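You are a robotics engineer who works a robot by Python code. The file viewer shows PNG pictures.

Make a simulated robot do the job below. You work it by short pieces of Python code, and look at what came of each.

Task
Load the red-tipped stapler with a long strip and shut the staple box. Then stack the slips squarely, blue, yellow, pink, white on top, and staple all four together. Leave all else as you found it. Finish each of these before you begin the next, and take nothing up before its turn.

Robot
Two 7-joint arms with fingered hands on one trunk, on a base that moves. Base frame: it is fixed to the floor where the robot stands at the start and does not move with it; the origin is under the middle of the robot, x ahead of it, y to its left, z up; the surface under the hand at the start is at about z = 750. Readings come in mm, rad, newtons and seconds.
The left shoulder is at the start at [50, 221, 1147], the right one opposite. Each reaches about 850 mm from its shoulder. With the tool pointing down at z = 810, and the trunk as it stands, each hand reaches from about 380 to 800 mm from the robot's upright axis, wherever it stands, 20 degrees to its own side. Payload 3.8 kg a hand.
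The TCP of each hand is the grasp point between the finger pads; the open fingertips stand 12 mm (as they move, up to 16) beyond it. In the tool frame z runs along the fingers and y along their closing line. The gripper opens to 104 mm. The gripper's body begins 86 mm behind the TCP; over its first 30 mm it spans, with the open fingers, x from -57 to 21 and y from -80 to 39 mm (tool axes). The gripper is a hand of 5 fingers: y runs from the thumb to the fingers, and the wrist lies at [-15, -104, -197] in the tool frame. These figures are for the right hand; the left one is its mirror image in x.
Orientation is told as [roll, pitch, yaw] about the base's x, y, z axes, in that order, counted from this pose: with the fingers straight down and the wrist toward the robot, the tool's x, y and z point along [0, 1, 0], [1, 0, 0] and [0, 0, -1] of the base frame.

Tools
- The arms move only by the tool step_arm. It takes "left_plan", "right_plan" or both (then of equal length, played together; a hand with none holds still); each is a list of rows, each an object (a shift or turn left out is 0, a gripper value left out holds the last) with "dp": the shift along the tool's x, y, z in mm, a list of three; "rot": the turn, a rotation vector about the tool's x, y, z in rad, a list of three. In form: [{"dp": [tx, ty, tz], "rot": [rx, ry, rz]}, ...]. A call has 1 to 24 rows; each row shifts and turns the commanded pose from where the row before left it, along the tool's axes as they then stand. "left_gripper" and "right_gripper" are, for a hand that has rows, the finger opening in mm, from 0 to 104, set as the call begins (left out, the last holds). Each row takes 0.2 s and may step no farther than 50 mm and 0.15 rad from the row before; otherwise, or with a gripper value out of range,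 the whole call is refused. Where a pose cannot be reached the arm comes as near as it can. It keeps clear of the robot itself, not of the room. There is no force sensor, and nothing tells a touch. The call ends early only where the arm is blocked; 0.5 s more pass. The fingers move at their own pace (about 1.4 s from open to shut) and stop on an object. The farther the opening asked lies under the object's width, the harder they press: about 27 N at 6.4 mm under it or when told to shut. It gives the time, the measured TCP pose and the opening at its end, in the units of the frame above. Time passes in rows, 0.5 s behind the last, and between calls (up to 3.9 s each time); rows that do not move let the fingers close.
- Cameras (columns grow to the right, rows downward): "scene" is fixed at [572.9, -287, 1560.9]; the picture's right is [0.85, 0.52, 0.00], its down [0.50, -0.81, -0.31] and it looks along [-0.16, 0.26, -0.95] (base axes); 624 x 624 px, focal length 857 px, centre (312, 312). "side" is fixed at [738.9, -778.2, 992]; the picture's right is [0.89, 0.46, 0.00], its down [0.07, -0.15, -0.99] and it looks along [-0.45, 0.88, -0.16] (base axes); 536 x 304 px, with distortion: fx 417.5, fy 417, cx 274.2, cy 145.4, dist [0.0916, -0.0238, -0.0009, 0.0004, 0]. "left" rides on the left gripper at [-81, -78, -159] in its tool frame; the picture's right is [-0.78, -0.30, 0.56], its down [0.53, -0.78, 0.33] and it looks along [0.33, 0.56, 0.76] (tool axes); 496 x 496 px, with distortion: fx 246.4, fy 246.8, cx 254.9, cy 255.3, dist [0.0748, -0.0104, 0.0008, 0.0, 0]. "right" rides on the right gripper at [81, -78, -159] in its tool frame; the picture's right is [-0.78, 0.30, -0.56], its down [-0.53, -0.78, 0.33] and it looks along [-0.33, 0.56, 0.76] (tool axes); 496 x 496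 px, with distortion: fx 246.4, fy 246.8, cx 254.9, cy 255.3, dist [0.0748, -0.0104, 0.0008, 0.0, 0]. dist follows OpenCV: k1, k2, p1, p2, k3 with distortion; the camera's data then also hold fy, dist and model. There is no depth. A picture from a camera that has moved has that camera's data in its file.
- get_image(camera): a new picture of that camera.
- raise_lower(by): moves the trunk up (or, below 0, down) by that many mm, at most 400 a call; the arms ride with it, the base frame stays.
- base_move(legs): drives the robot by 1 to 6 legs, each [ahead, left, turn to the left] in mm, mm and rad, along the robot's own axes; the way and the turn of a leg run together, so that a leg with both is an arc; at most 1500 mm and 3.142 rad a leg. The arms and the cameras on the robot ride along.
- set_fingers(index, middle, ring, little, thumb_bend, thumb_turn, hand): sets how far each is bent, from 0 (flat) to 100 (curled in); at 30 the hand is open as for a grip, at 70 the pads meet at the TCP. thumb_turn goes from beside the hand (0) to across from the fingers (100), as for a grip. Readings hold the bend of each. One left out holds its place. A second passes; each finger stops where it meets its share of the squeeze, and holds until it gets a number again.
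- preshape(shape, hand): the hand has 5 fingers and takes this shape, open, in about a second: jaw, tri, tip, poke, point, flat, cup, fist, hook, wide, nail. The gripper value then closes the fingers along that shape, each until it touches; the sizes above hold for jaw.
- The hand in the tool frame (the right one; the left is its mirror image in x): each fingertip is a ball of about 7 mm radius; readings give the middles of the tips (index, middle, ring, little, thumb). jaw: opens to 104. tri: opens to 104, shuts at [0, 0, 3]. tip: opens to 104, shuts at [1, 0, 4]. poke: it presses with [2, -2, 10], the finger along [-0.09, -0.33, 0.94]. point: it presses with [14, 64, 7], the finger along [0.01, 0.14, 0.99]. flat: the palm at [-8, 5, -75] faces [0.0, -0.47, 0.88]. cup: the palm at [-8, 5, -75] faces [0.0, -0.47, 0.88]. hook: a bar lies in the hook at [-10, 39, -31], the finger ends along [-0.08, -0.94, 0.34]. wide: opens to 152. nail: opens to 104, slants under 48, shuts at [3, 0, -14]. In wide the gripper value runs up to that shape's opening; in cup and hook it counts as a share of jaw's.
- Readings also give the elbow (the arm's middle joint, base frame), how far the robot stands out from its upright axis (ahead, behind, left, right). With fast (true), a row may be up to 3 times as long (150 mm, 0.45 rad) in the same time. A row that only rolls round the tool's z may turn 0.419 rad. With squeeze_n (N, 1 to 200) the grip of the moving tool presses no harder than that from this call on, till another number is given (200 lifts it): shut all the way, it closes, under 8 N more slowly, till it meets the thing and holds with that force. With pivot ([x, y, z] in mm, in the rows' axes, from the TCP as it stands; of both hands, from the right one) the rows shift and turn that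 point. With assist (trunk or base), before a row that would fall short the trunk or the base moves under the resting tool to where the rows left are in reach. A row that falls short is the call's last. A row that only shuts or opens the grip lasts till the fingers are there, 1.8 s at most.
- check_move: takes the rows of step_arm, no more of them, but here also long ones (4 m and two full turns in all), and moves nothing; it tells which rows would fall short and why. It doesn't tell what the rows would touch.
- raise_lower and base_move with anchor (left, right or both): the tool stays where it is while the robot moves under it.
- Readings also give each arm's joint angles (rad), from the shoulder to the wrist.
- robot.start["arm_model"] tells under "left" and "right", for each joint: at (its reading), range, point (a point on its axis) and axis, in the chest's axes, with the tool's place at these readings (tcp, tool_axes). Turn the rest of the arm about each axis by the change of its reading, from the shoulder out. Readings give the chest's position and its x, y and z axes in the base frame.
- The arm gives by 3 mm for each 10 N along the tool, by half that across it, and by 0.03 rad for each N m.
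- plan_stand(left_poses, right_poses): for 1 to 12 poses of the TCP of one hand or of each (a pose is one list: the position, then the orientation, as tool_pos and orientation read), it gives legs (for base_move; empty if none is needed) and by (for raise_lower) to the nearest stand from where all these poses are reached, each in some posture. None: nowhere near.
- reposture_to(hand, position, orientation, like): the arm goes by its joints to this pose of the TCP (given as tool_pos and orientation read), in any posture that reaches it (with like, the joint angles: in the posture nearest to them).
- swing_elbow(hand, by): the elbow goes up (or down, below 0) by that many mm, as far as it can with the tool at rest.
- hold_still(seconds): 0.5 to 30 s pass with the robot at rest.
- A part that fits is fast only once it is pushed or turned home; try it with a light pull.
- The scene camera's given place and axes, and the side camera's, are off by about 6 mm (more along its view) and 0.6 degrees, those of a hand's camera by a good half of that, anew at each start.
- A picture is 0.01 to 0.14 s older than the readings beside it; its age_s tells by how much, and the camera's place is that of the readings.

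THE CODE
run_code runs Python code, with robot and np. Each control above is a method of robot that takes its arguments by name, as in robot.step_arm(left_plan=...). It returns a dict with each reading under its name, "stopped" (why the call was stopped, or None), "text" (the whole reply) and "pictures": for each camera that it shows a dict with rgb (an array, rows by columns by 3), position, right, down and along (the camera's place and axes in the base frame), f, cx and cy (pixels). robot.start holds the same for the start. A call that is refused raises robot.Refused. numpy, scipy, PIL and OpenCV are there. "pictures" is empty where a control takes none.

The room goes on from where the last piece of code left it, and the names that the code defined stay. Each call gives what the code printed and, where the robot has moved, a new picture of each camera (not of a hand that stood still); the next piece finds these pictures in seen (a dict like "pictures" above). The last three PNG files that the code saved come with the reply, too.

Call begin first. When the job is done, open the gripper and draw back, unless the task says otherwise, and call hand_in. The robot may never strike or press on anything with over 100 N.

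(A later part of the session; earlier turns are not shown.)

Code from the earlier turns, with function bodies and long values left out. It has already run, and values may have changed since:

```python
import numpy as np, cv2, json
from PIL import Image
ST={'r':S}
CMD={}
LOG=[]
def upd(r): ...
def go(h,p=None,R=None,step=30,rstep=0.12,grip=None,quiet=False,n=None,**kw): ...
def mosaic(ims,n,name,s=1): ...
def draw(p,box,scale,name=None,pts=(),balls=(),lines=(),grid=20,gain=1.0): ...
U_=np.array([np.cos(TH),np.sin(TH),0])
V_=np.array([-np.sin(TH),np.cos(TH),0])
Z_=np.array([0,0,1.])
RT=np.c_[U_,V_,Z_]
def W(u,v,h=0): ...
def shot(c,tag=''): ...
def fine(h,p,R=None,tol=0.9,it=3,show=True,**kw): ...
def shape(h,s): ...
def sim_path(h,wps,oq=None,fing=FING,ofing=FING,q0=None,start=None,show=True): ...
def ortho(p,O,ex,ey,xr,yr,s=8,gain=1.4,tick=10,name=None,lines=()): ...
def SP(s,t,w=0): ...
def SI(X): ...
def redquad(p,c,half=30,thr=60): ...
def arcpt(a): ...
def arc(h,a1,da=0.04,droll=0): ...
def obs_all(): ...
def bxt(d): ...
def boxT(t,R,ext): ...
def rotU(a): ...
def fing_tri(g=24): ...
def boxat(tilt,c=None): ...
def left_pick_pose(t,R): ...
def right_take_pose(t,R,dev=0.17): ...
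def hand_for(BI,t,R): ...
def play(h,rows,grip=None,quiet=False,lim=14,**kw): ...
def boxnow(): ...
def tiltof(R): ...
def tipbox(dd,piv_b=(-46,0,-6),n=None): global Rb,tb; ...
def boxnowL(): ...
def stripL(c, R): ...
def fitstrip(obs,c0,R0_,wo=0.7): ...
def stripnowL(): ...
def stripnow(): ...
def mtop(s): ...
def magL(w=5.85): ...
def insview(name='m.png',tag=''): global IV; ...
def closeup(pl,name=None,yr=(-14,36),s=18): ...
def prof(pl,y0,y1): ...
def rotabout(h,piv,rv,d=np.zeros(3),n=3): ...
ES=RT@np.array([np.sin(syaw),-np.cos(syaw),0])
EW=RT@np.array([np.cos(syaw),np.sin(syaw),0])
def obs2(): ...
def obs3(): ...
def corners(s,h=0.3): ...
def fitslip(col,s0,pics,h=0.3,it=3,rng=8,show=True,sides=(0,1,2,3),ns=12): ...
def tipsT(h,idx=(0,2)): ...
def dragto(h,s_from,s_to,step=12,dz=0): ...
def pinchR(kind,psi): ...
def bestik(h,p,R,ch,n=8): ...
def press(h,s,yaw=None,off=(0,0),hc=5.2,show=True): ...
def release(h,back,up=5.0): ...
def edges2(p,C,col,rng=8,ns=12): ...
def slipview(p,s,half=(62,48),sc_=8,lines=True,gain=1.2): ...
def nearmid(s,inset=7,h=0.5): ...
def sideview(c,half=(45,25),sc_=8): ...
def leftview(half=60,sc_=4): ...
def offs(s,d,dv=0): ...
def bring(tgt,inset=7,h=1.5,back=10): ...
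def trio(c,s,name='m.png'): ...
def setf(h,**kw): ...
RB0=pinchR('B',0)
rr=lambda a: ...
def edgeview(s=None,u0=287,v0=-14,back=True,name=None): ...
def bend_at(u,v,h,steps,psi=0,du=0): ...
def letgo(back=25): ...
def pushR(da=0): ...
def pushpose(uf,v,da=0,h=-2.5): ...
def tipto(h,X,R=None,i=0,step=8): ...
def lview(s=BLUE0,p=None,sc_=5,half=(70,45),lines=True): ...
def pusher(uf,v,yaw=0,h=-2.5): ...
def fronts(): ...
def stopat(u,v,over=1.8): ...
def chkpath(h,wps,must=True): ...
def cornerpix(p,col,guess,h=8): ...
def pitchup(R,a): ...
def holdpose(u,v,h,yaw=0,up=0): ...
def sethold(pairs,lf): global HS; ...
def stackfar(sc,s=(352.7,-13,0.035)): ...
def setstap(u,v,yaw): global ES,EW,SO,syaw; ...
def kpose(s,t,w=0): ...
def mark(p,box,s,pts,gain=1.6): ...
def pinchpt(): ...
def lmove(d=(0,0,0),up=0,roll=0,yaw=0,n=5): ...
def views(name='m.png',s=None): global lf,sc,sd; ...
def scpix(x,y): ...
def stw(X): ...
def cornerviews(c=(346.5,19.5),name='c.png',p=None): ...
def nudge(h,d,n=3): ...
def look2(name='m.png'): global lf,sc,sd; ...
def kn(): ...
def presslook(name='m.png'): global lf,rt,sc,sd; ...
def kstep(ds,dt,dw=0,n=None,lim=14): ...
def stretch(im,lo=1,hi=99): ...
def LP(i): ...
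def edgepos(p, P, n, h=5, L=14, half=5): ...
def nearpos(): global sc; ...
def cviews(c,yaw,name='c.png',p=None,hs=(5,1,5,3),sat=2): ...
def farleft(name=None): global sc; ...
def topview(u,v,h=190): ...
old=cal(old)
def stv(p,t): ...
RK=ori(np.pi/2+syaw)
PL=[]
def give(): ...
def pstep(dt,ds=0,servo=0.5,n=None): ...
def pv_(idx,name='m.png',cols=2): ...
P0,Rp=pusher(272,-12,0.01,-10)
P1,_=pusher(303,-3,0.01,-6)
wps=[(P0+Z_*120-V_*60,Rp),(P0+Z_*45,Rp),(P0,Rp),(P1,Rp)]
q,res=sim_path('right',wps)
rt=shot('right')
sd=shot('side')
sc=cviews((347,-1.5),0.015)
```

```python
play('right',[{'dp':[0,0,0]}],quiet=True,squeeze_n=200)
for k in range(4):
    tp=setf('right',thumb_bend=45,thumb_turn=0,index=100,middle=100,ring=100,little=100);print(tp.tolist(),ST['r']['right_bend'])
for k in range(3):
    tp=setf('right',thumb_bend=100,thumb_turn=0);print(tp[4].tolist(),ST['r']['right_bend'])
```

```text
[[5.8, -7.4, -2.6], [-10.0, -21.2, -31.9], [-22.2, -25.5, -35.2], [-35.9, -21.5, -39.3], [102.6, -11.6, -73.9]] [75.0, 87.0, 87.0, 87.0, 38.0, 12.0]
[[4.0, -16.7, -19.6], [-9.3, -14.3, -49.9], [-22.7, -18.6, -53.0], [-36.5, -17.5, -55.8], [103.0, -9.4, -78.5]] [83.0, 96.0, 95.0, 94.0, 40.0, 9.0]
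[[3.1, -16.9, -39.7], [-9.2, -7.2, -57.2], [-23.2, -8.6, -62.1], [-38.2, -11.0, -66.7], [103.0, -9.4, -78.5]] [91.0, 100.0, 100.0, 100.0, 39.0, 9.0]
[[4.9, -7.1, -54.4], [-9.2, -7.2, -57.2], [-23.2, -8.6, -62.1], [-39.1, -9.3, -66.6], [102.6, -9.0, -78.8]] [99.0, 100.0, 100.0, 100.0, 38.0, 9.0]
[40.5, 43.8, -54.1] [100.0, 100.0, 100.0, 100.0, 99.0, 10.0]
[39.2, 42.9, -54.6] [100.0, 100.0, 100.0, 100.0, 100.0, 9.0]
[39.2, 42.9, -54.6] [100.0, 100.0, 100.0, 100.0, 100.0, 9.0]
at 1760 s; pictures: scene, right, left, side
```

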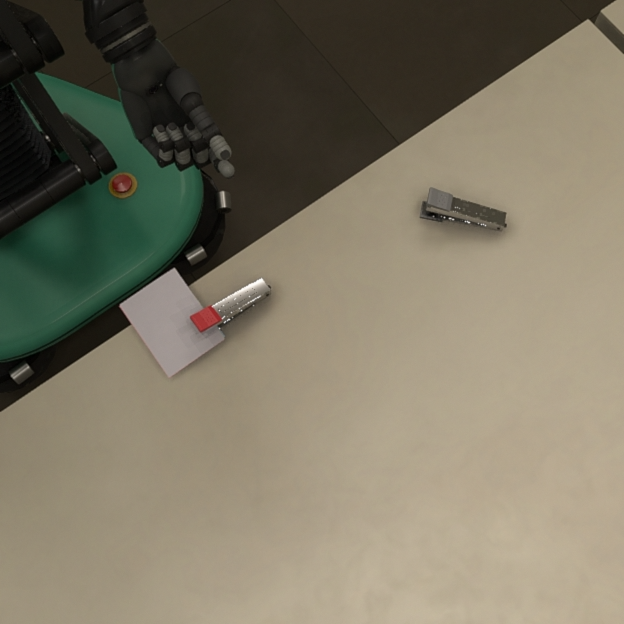

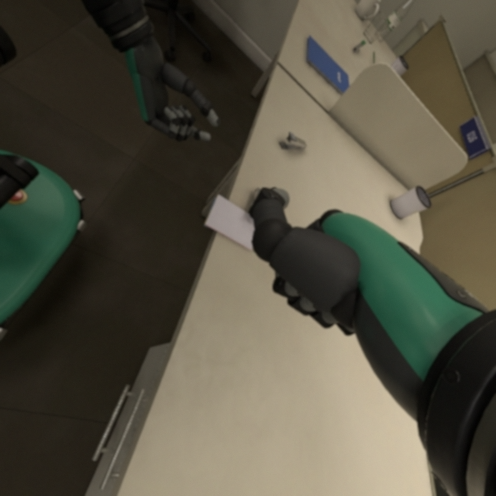

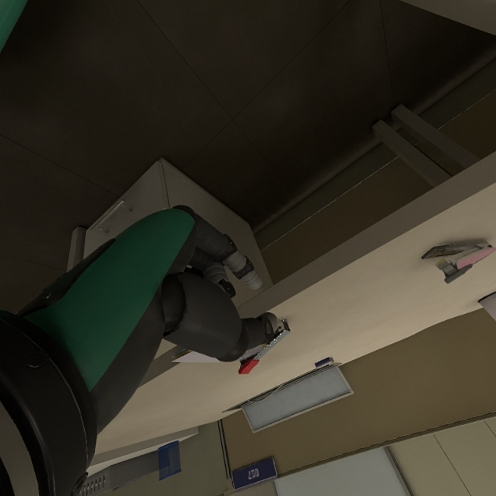

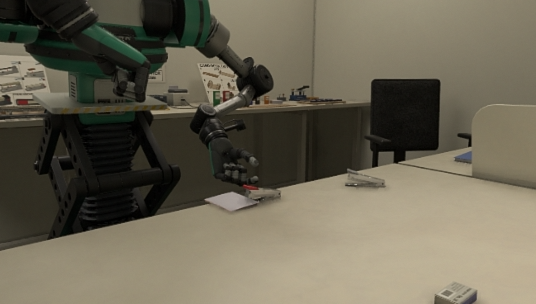

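```python
go('left',W(245,60,10),quiet=True,step=20);go('left',W(262,22,4),quiet=True,step=15)
assert ST['r']['right_fingertips'][4][2]<-45
setstap(373.8,94.6,0.010)
wps=[(kpose(190,120),RK),(kpose(74,75),RK),(kpose(74,52),RK),(kpose(76,0),RK)]
chkpath('right',wps)
go('right',*wps[0],quiet=True,step=25);go('right',*wps[1],quiet=True,step=20);fine('right',kpose(73.5,52,0),RK,step=8)
n0=len(PL)
pstep(0,servo=0);pstep(-8,servo=0,n=4);pstep(-5,0.9,servo=0,n=3);pstep(-5,0.9,servo=0,n=3);pstep(-4,0.6,servo=0,n=3);pstep(-3,0.2,servo=0.3,n=3)
pv_([n0+1,n0+3,n0+4,n0+5]);sd=shot('side');Image.fromarray(draw(sd,(205,165,285,215),12,gain=1.3)).save('a.png')
```

```text
7 every row is in reach
right at [365.133  -0.673  22.312] err [ 0.383 -0.178  0.612] 0.006 k 2 gap 44.8 q [ 1.3   0.34 -1.46  1.21  1.7  -0.94 -0.88]
12 knuckle [73.8 52.5  0.6] give [-0.2  0.6  0.3] mid [-9.2, -7.2, -57.2] stop None
13 knuckle [72.7 44.3 -0.5] give [ 0.3  0.3 -1.2] mid [-9.2, -7.2, -57.2] stop None
14 knuckle [73.3 40.3 -1.5] give [-0.8  2.1 -2.6] mid [-8.6, -7.1, -58.2] stop None
15 knuckle [74.7 35.5 -0.8] give [-0.8  2.1 -0.6] mid [-8.7, -6.8, -58.0] stop None
16 knuckle [75.3 33.  -0.3] give [-0.4  2.9 -0.6] mid [-8.5, -4.0, -59.1] stop None
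17 knuckle [74.7 31.7  0.4] give [-1.5  4.5 -0.5] mid [-7.2, -2.7, -58.6] stop None
at 1774 s; pictures: scene, right, left, side, m.png, a.png
```

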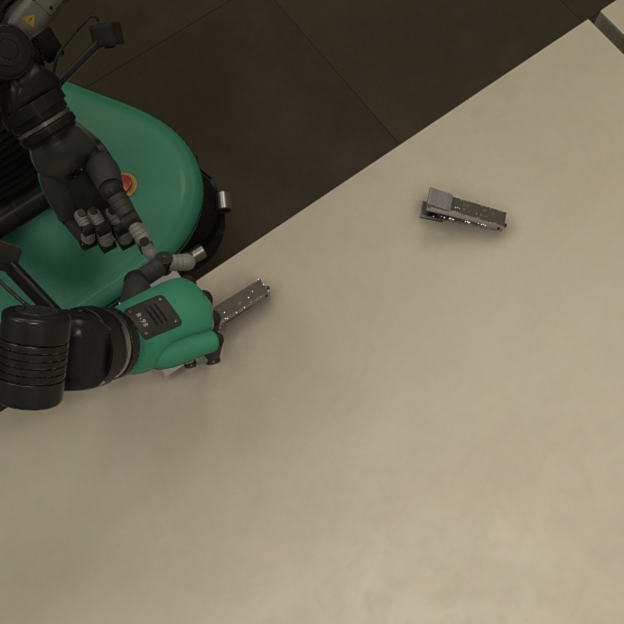

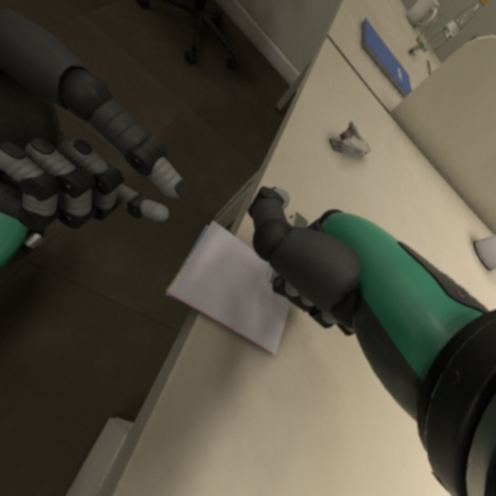

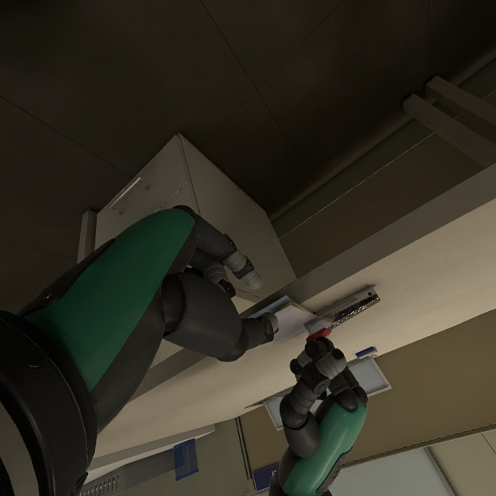

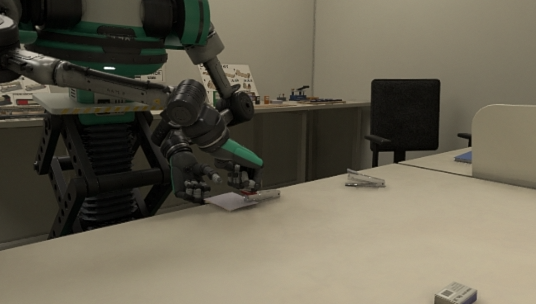

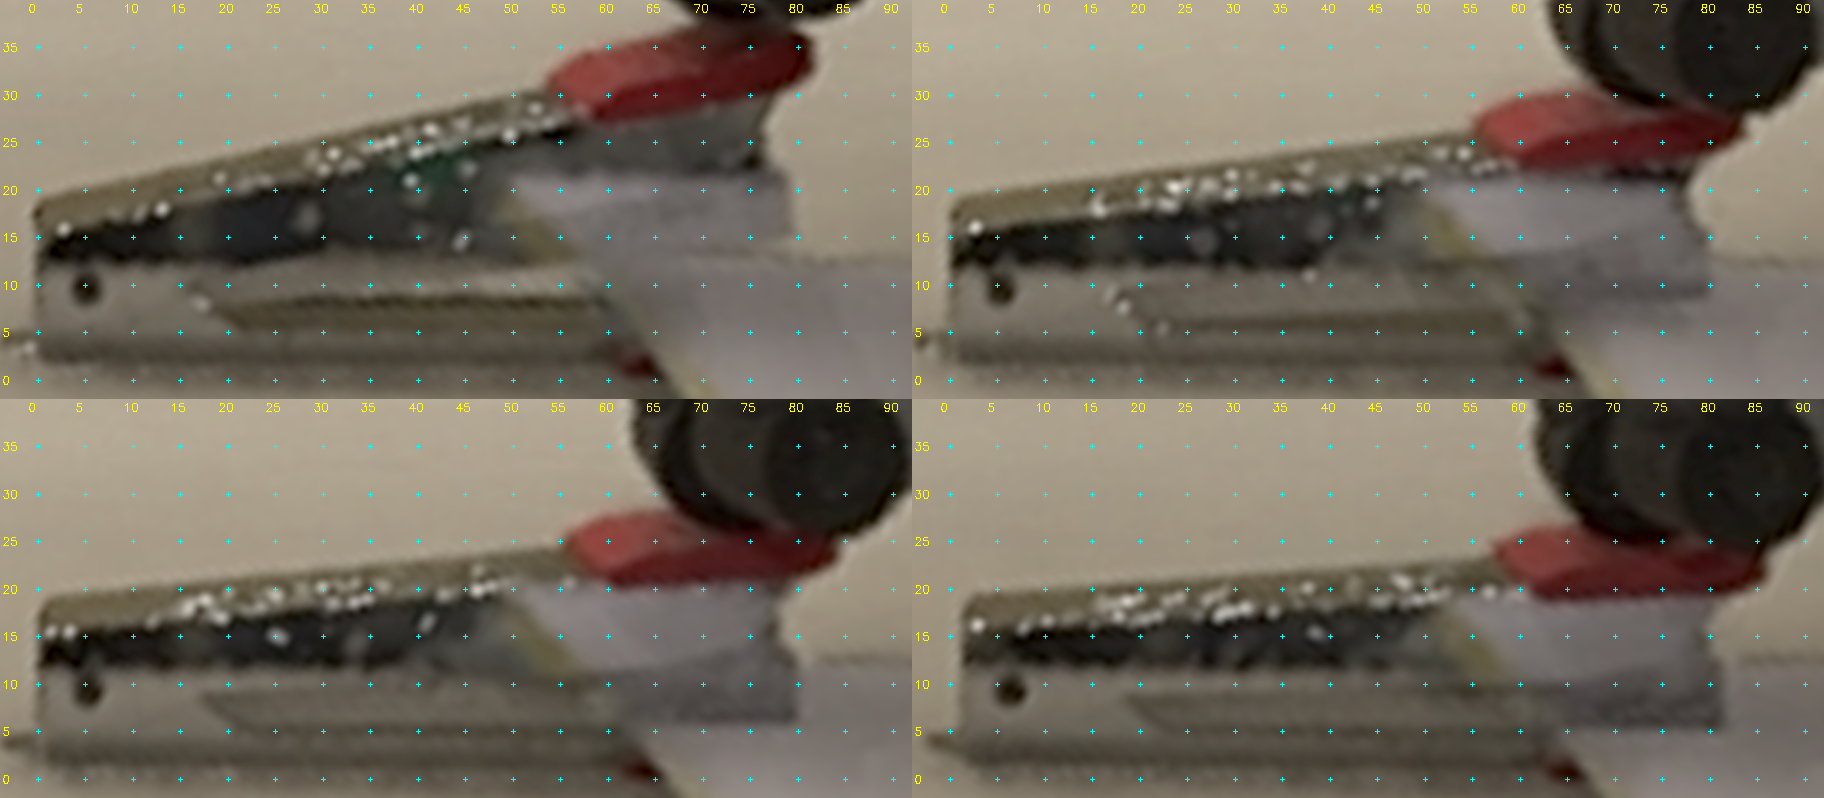

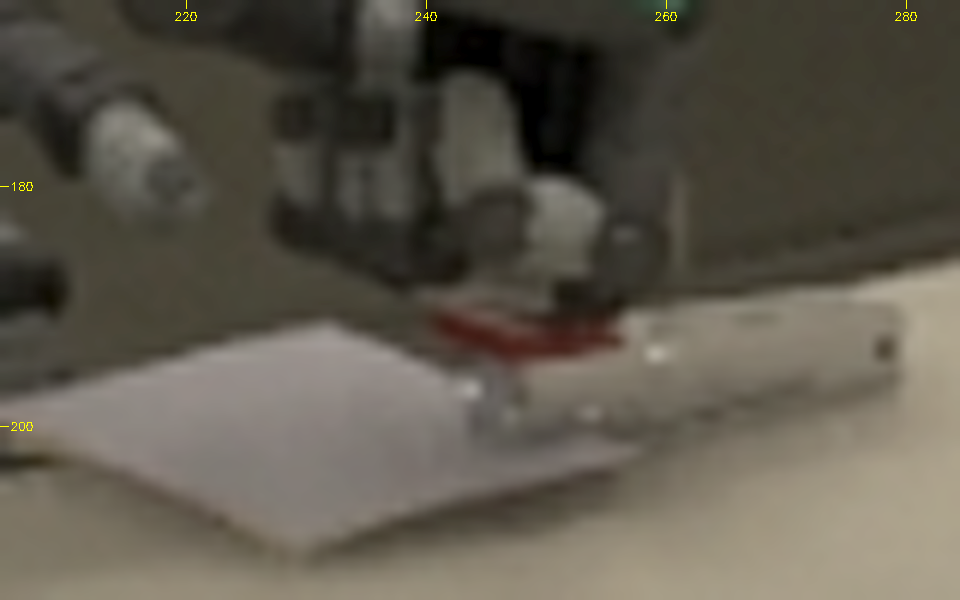

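```python
def pstep2(dt,ds=0,n=2):
    g=give();go('right',CMD['right'][0]+ES*ds+Z_*dt+EW*0.4*np.clip(g[2],-2,2),quiet=True,n=n,lim=30)
    l=shot('left');PL.append(l);g=give();k=kn()
    print(len(PL)-1,'knuckle',k,'give',g.round(1),'mid',ST['r']['right_fingertips'][1],'stop',ST['r']['stopped']);return k,g
n0=len(PL)
for k in range(5):
    k_,g=pstep2(-3,0.2)
    if g[1]>15.5 or abs(g[0])>5: break
pv_(list(range(n0,len(PL)))[-4:]);sd=shot('side');Image.fromarray(draw(sd,(205,165,285,215),12,gain=1.3)).save('a.png')
```

```text
18 knuckle [76.2 30.7 -0.2] give [-0.5  6.   0.5] mid [-7.6, -4.7, -56.7] stop None
19 knuckle [73.1 29.5 -0.4] give [-3.5  8.   0.2] mid [-7.4, -10.2, -60.4] stop None
20 knuckle [73.5 29.8  0.1] give [-2.  12.3  0.3] mid [-11.0, -8.9, -54.4] stop None
21 knuckle [75.2 28.8  0.6] give [-2.6 13.2  1.1] mid [-12.3, -8.0, -55.8] stop None
22 knuckle [73.7 27.6  1.9] give [-3.6 15.6  1.5] mid [-9.7, -6.5, -58.2] stop None
at 1779 s; pictures: scene, right, left, side, m.png, a.png
```

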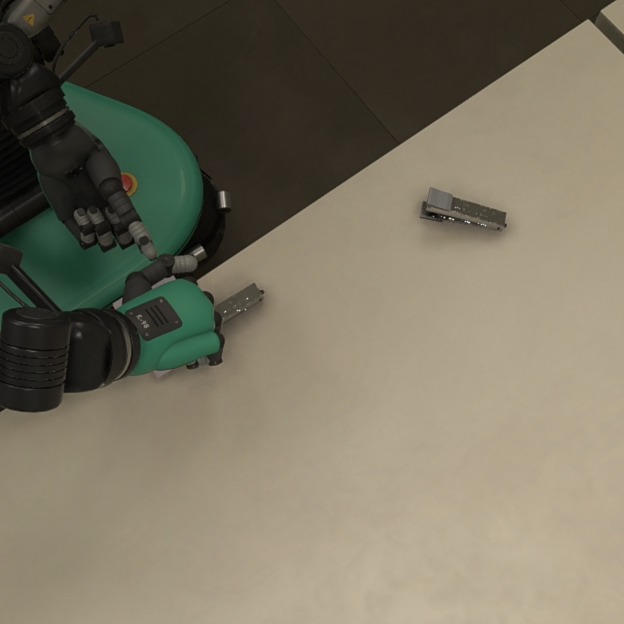

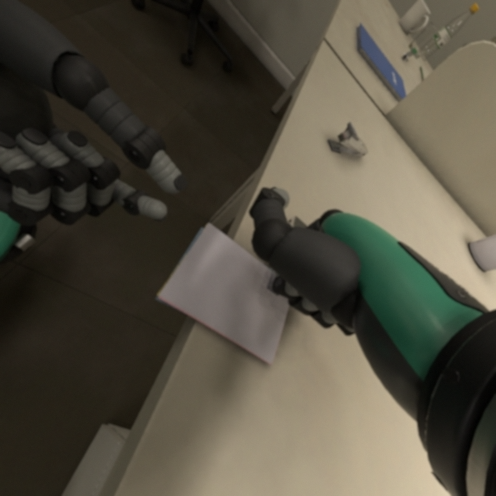

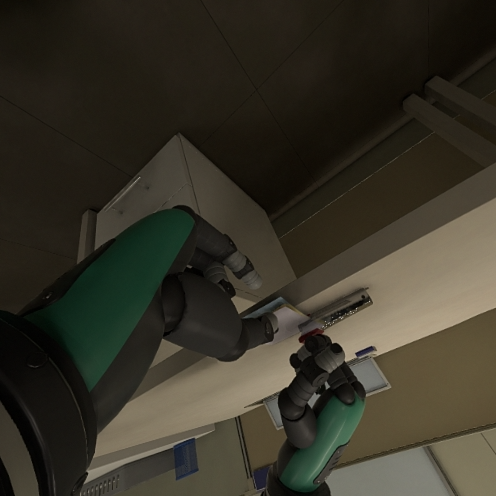

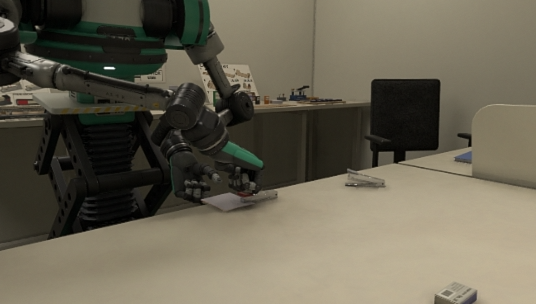

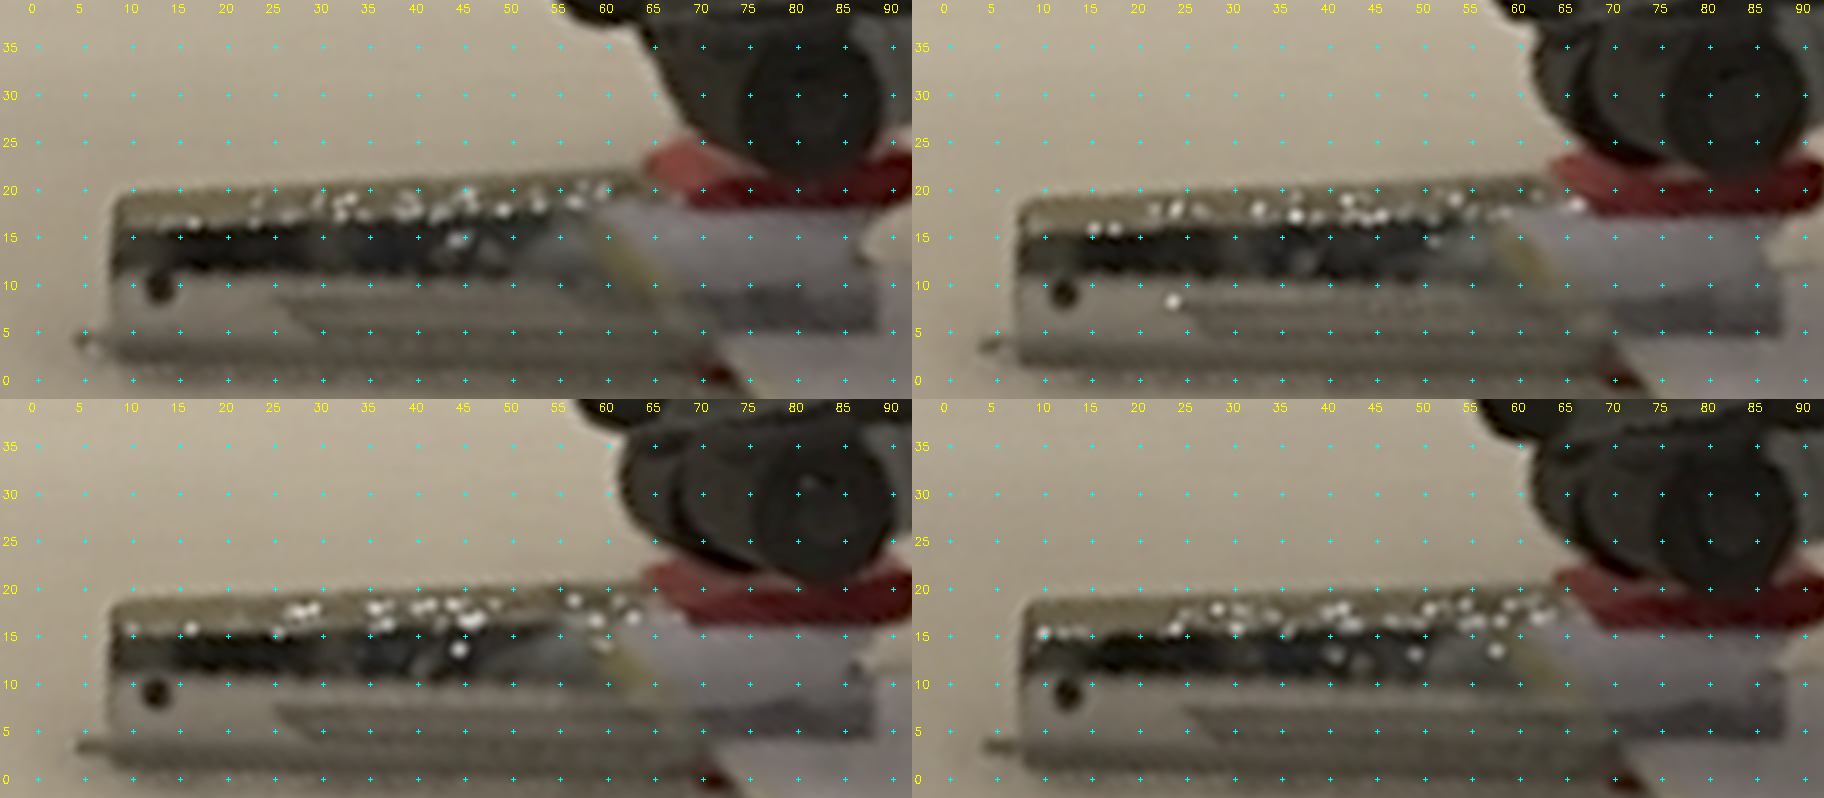

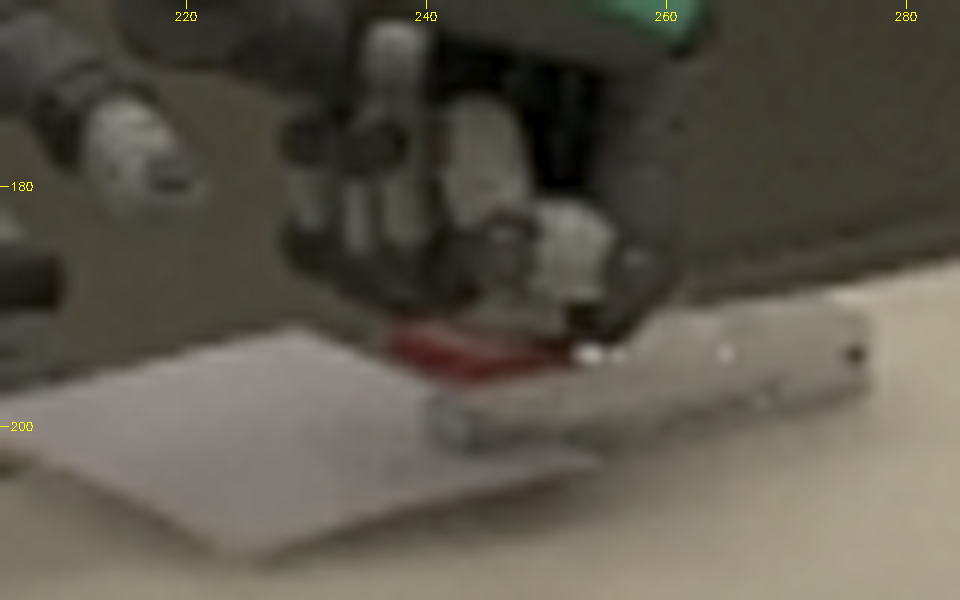

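```python
go('right',CMD['right'][0]+Z_*48-ES*4,quiet=True,n=2,lim=30)
go('right',CMD['right'][0]+Z_*25,quiet=True,step=15);go('right',kpose(230,130),RK,quiet=True,step=25)
sc=shot('scene');lf=shot('left')
Image.fromarray(ortho(sc,W(345,0,4),-V_,U_,(-100,65),(-60,60),s=7,gain=1.1,tick=10)).save('a.png')
Image.fromarray(ortho(lf,SP(0,0,-8),ES,Z_,(0,120),(-8,42),s=12,gain=1.4,tick=5)).save('b.png')
```

```text
at 1782 s; pictures: scene, right, left, side, a.png, b.png
```

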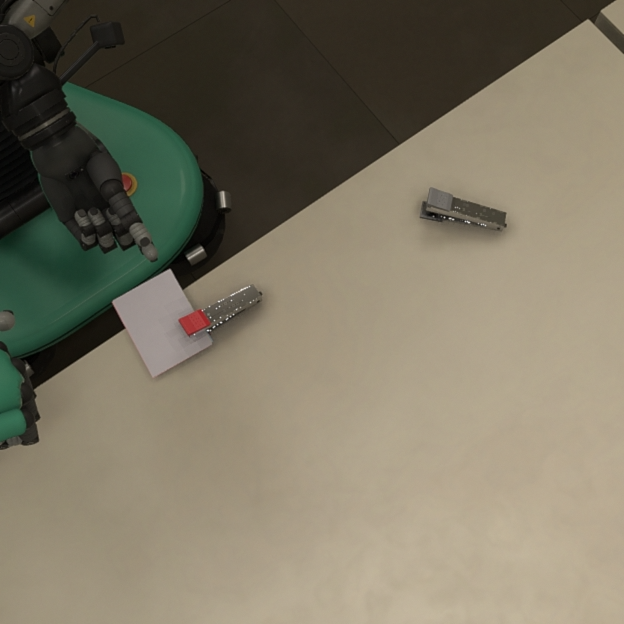

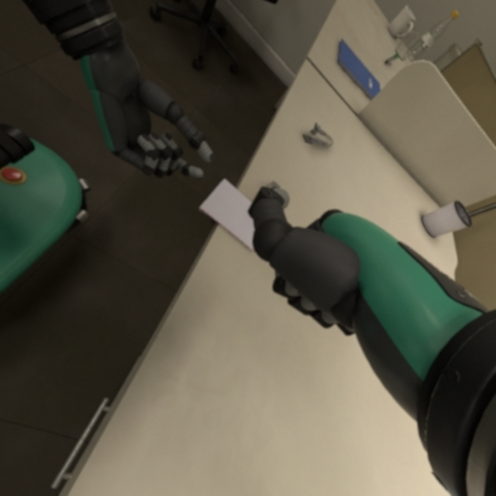

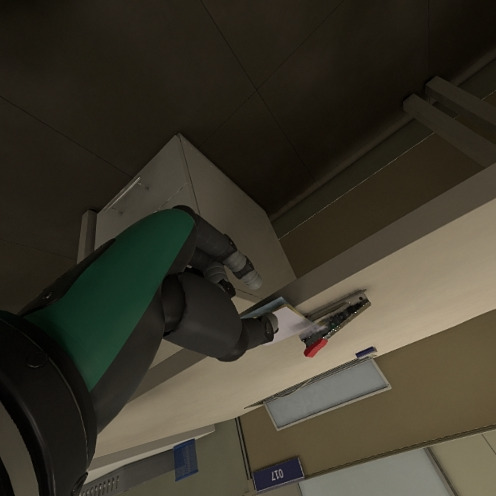

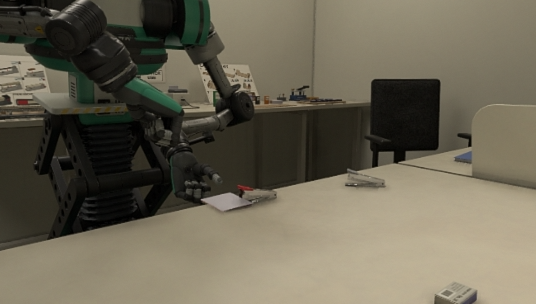

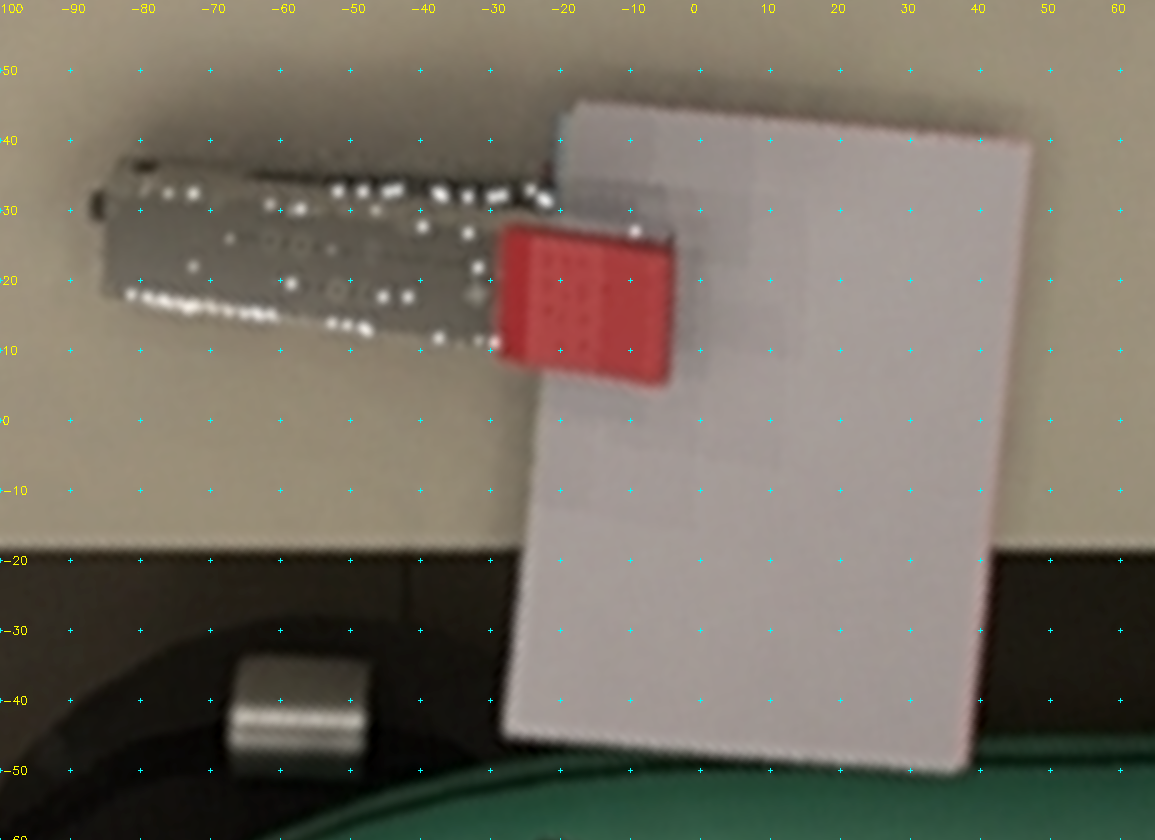

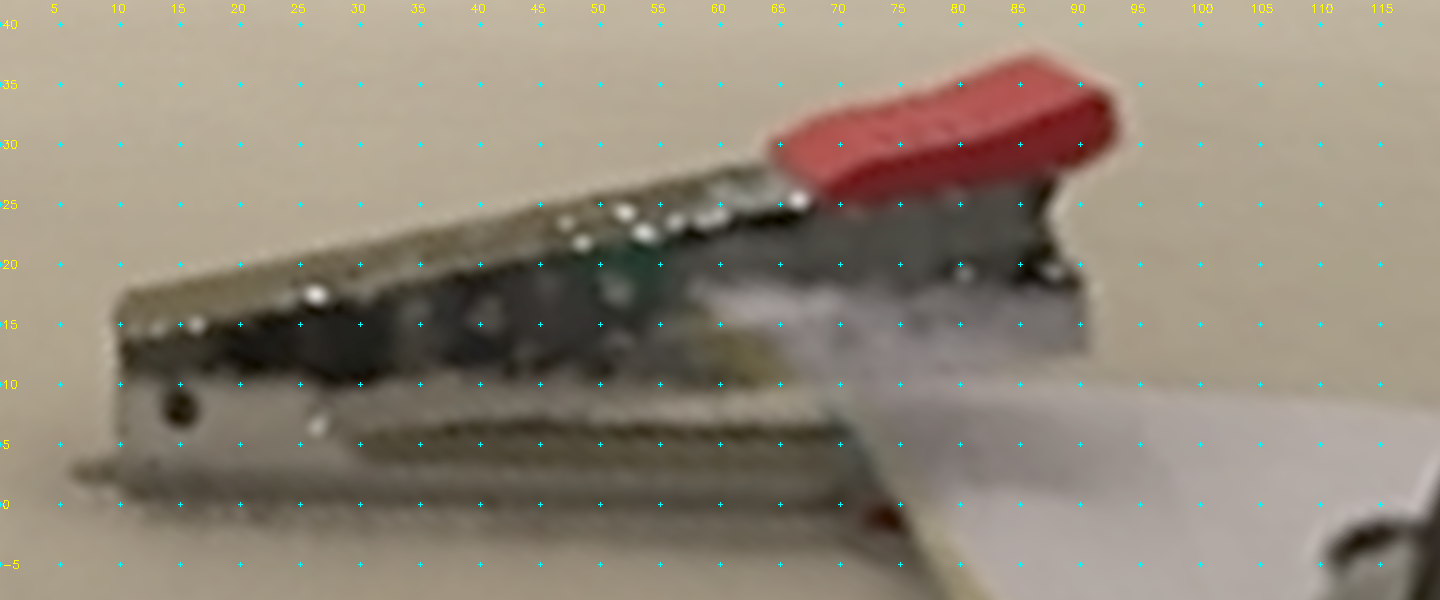

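```python
S=[p for p in LOG if p['cam']=='scene'];print(len(LOG),len(S))
ids=[p['id'] for p in S if p['id']<700];print(ids)
ims=[]
for i in ids[::max(1,len(ids)//24)][:24]:
    im=cv2.resize(LOG[i]['rgb'],(230,230),interpolation=cv2.INTER_AREA).copy();cv2.putText(im,str(i),(5,18),0,0.6,(255,255,0),2);ims.append(im)
mosaic(ims,8,'m.png')
```

```text
1596 225
[0, 19, 54, 63, 81, 128, 134, 140, 146, 152, 158, 163, 168, 173, 180, 186, 196, 204, 208, 216, 221, 226, 231, 236, 239, 244, 251, 264, 267, 269, 276, 285, 289, 293, 298, 301, 305, 313, 317, 323, 331, 335, 340, 345, 350, 355, 360, 365, 370, 375, 380, 385, 390, 395, 399, 405, 416, 424, 431, 439, 443, 447, 457, 460, 464, 469, 474, 482, 485, 497, 507, 513, 522, 526, 535, 536, 540, 546, 570, 575, 584, 598, 606, 611, 616, 621, 687, 699]
at 1782 s; pictures: m.png
```

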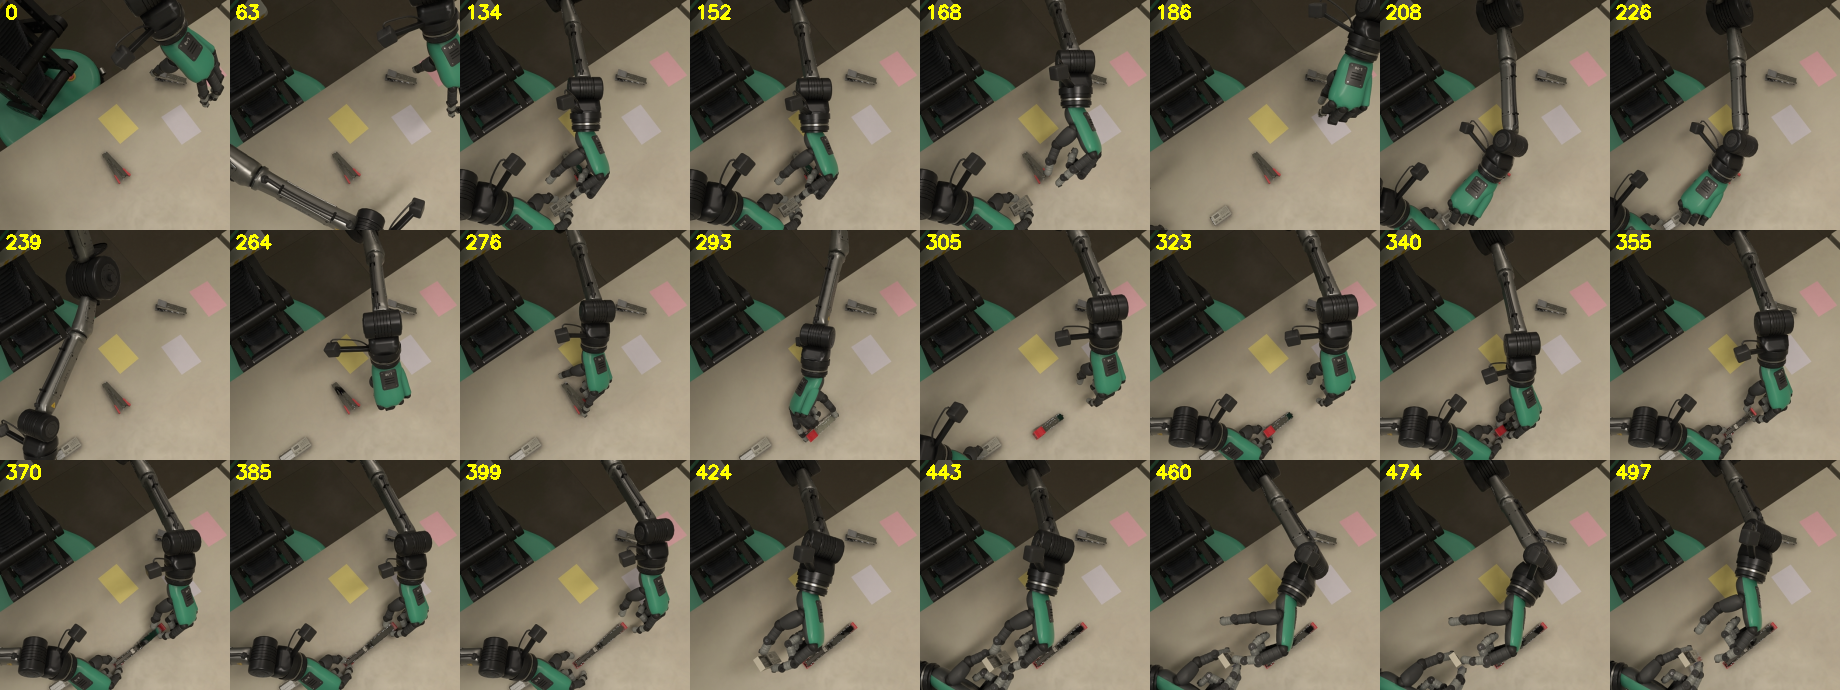

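```python
ids=[p['id'] for p in S if 497<p['id']<900];print(ids)
ims=[]
for i in ids[:32]:
    im=cv2.resize(LOG[i]['rgb'][380:624,150:470],(235,180),interpolation=cv2.INTER_AREA).copy();cv2.putText(im,str(i),(5,18),0,0.6,(255,255,0),2);ims.append(im)
mosaic(ims,8,'m.png')
print([(p['id'],p['cam'][0:2]) for p in LOG[600:760] if p['cam']=='left'])
```

```text
[507, 513, 522, 526, 535, 536, 540, 546, 570, 575, 584, 598, 606, 611, 616, 621, 687, 699, 709, 714, 724, 759, 763, 765, 783, 789, 794, 814, 836, 846, 850, 852, 856, 864, 867, 870, 873, 875, 877, 878, 885, 887, 889, 891]
[(603, 'le'), (608, 'le'), (613, 'le'), (617, 'le'), (618, 'le'), (619, 'le'), (620, 'le'), (622, 'le'), (623, 'le'), (624, 'le'), (625, 'le'), (632, 'le'), (637, 'le'), (641, 'le'), (645, 'le'), (650, 'le'), (655, 'le'), (660, 'le'), (665, 'le'), (670, 'le'), (675, 'le'), (680, 'le'), (683, 'le'), (686, 'le'), (692, 'le'), (693, 'le'), (694, 'le'), (695, 'le'), (696, 'le'), (701, 'le'), (702, 'le'), (703, 'le'), (704, 'le'), (705, 'le'), (706, 'le'), (710, 'le'), (711, 'le'), (715, 'le'), (716, 'le'), (717, 'le'), (718, 'le'), (719, 'le'), (720, 'le'), (721, 'le'), (725, 'le'), (728, 'le'), (731, 'le'), (732, 'le'), (735, 'le'), (736, 'le'), (739, 'le'), (740, 'le'), (742, 'le'), (745, 'le'), (746, 'le'), (748, 'le'), (751, 'le'), (752, 'le'), (754, 'le'), (757, 'le')]
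at 1782 s; pictures: m.png
```

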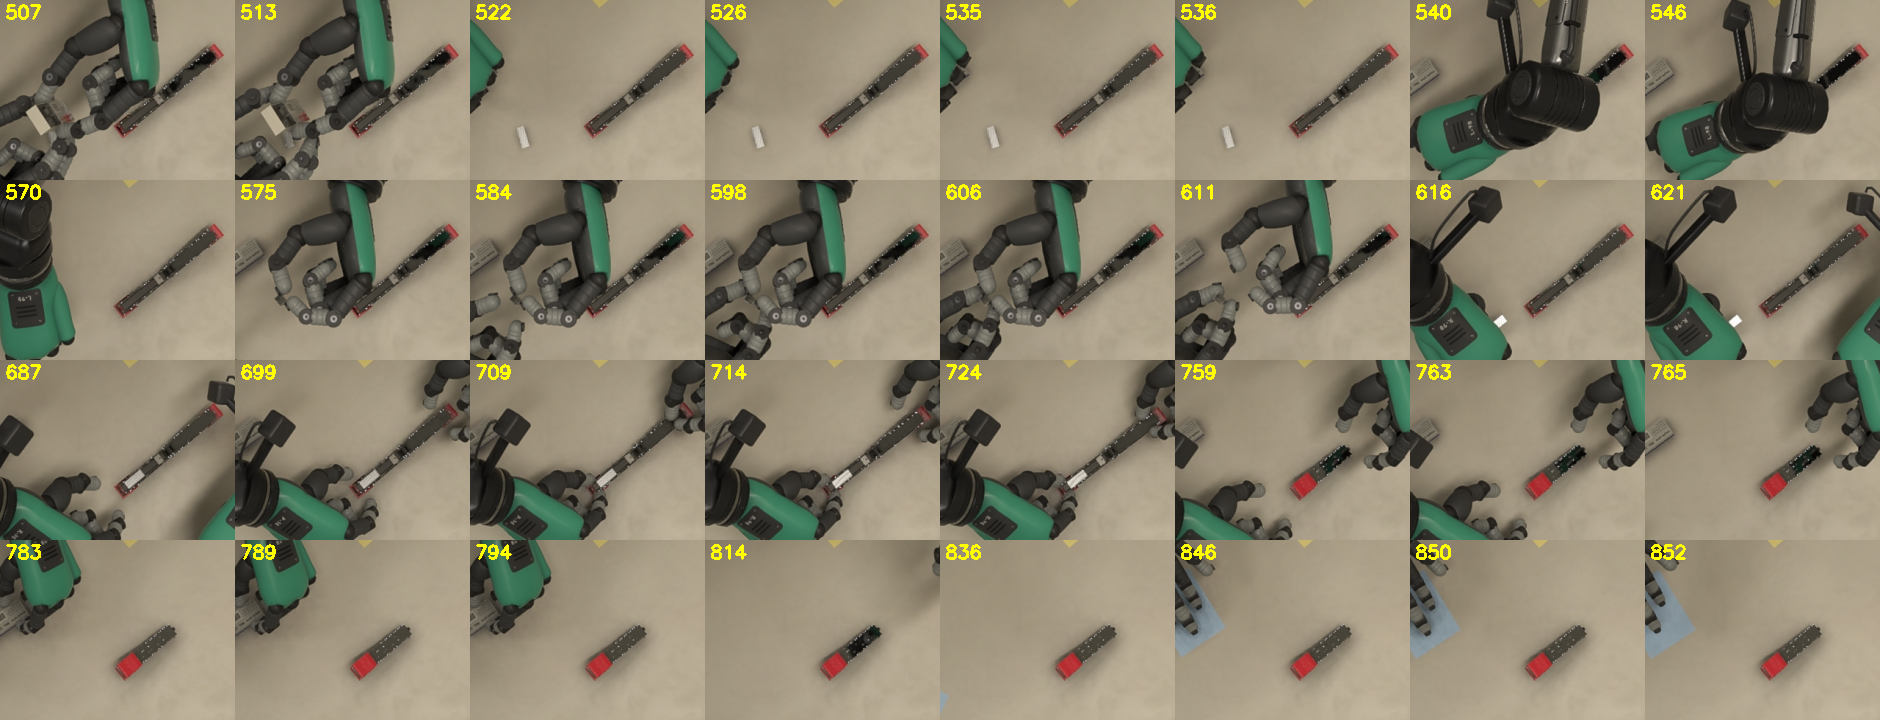

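```python
def up(i,box,s): return draw(LOG[i],box,s,gain=1.3)
mosaic([up(570,(280,430,470,590),5),up(687,(280,430,470,590),5)],2,'m.png')
ims=[]
for i in (683,686,692,696,706,721,740,752):
    im=cv2.resize(LOG[i]['rgb'],(470,470),interpolation=cv2.INTER_AREA).copy();cv2.putText(im,str(i),(5,18),0,0.6,(255,255,0),2);ims.append(im)
mosaic(ims,4,'a.png')
```

```text
at 1782 s; pictures: m.png, a.png
```

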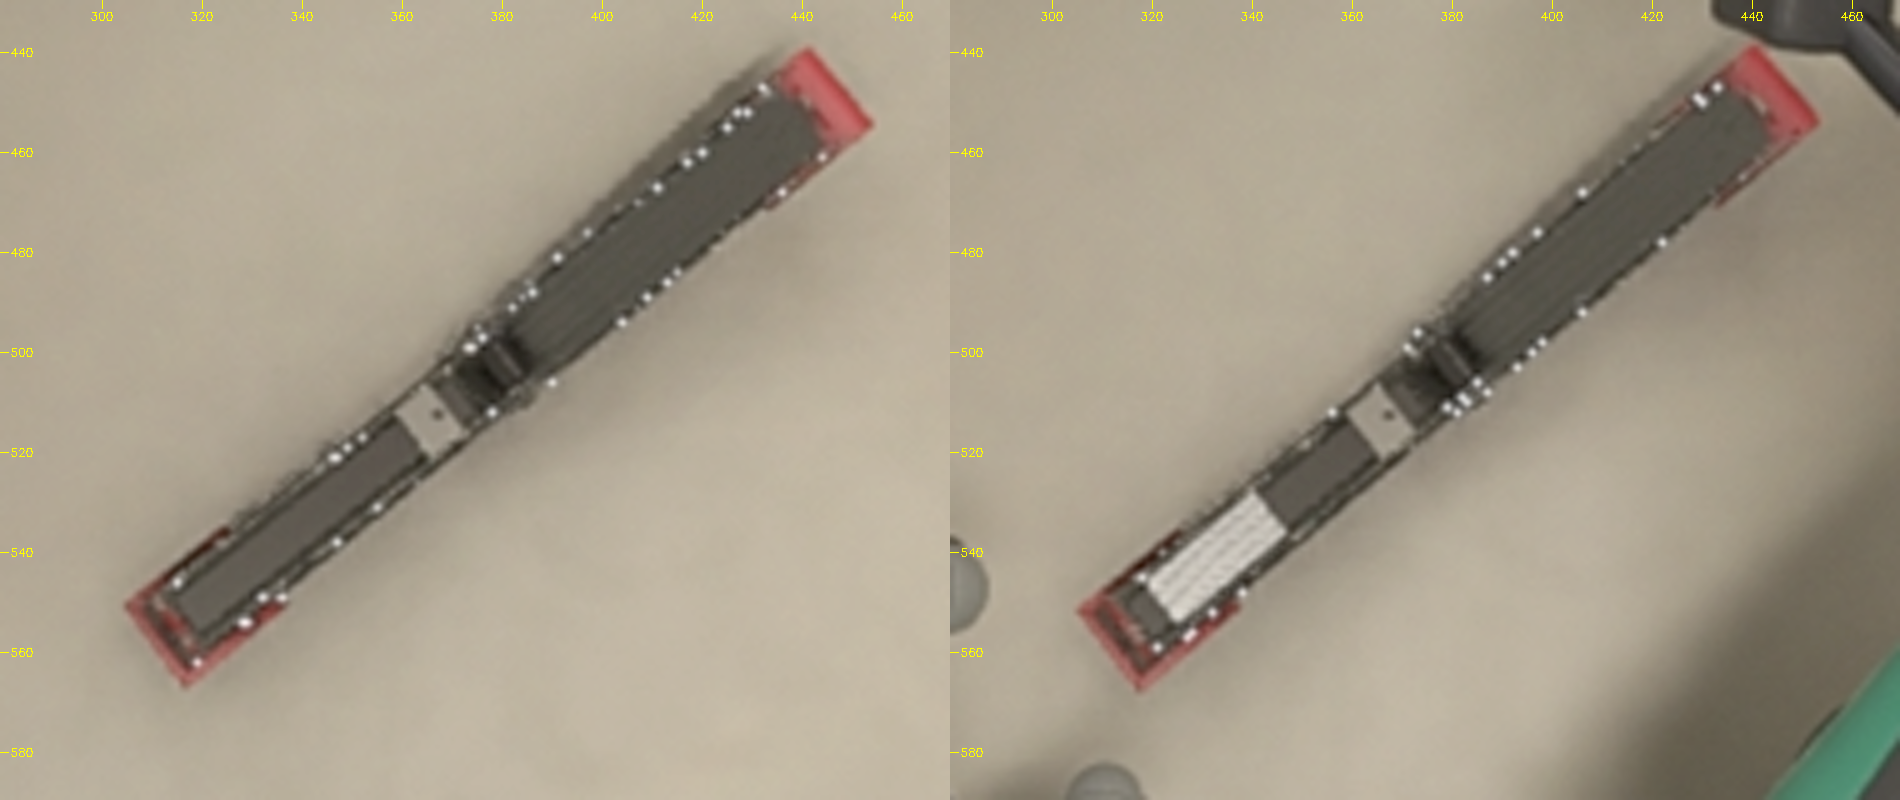

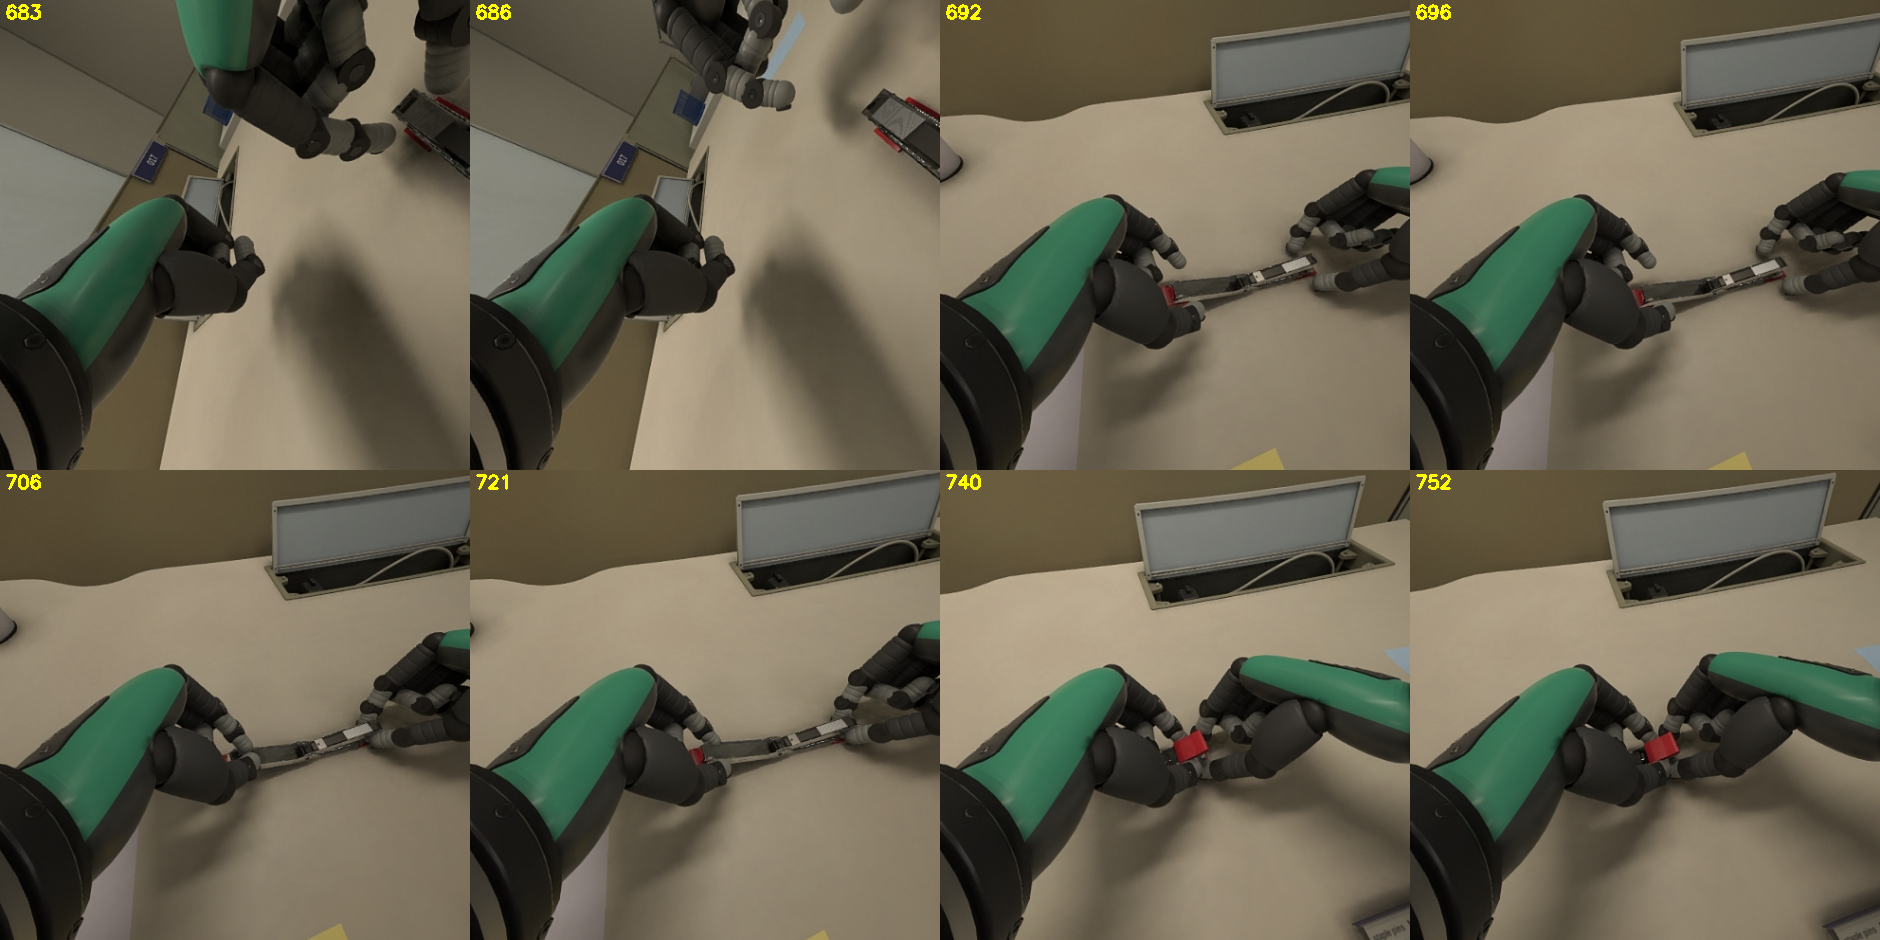

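```python
setstap(376.5,117.8,0.033);a1=stv(old,33);a2=stv(old,15)
setstap(374.0,83.6,-0.036);b1=stv(sc,33);b2=stv(sc,15)
mosaic([a1,a2,b1,b2],2,'m.png')
Image.fromarray(draw(LOG[686],(400,80,496,190),8,gain=1.5)).save('a.png')
```

```text
at 1782 s; pictures: m.png, a.png
```

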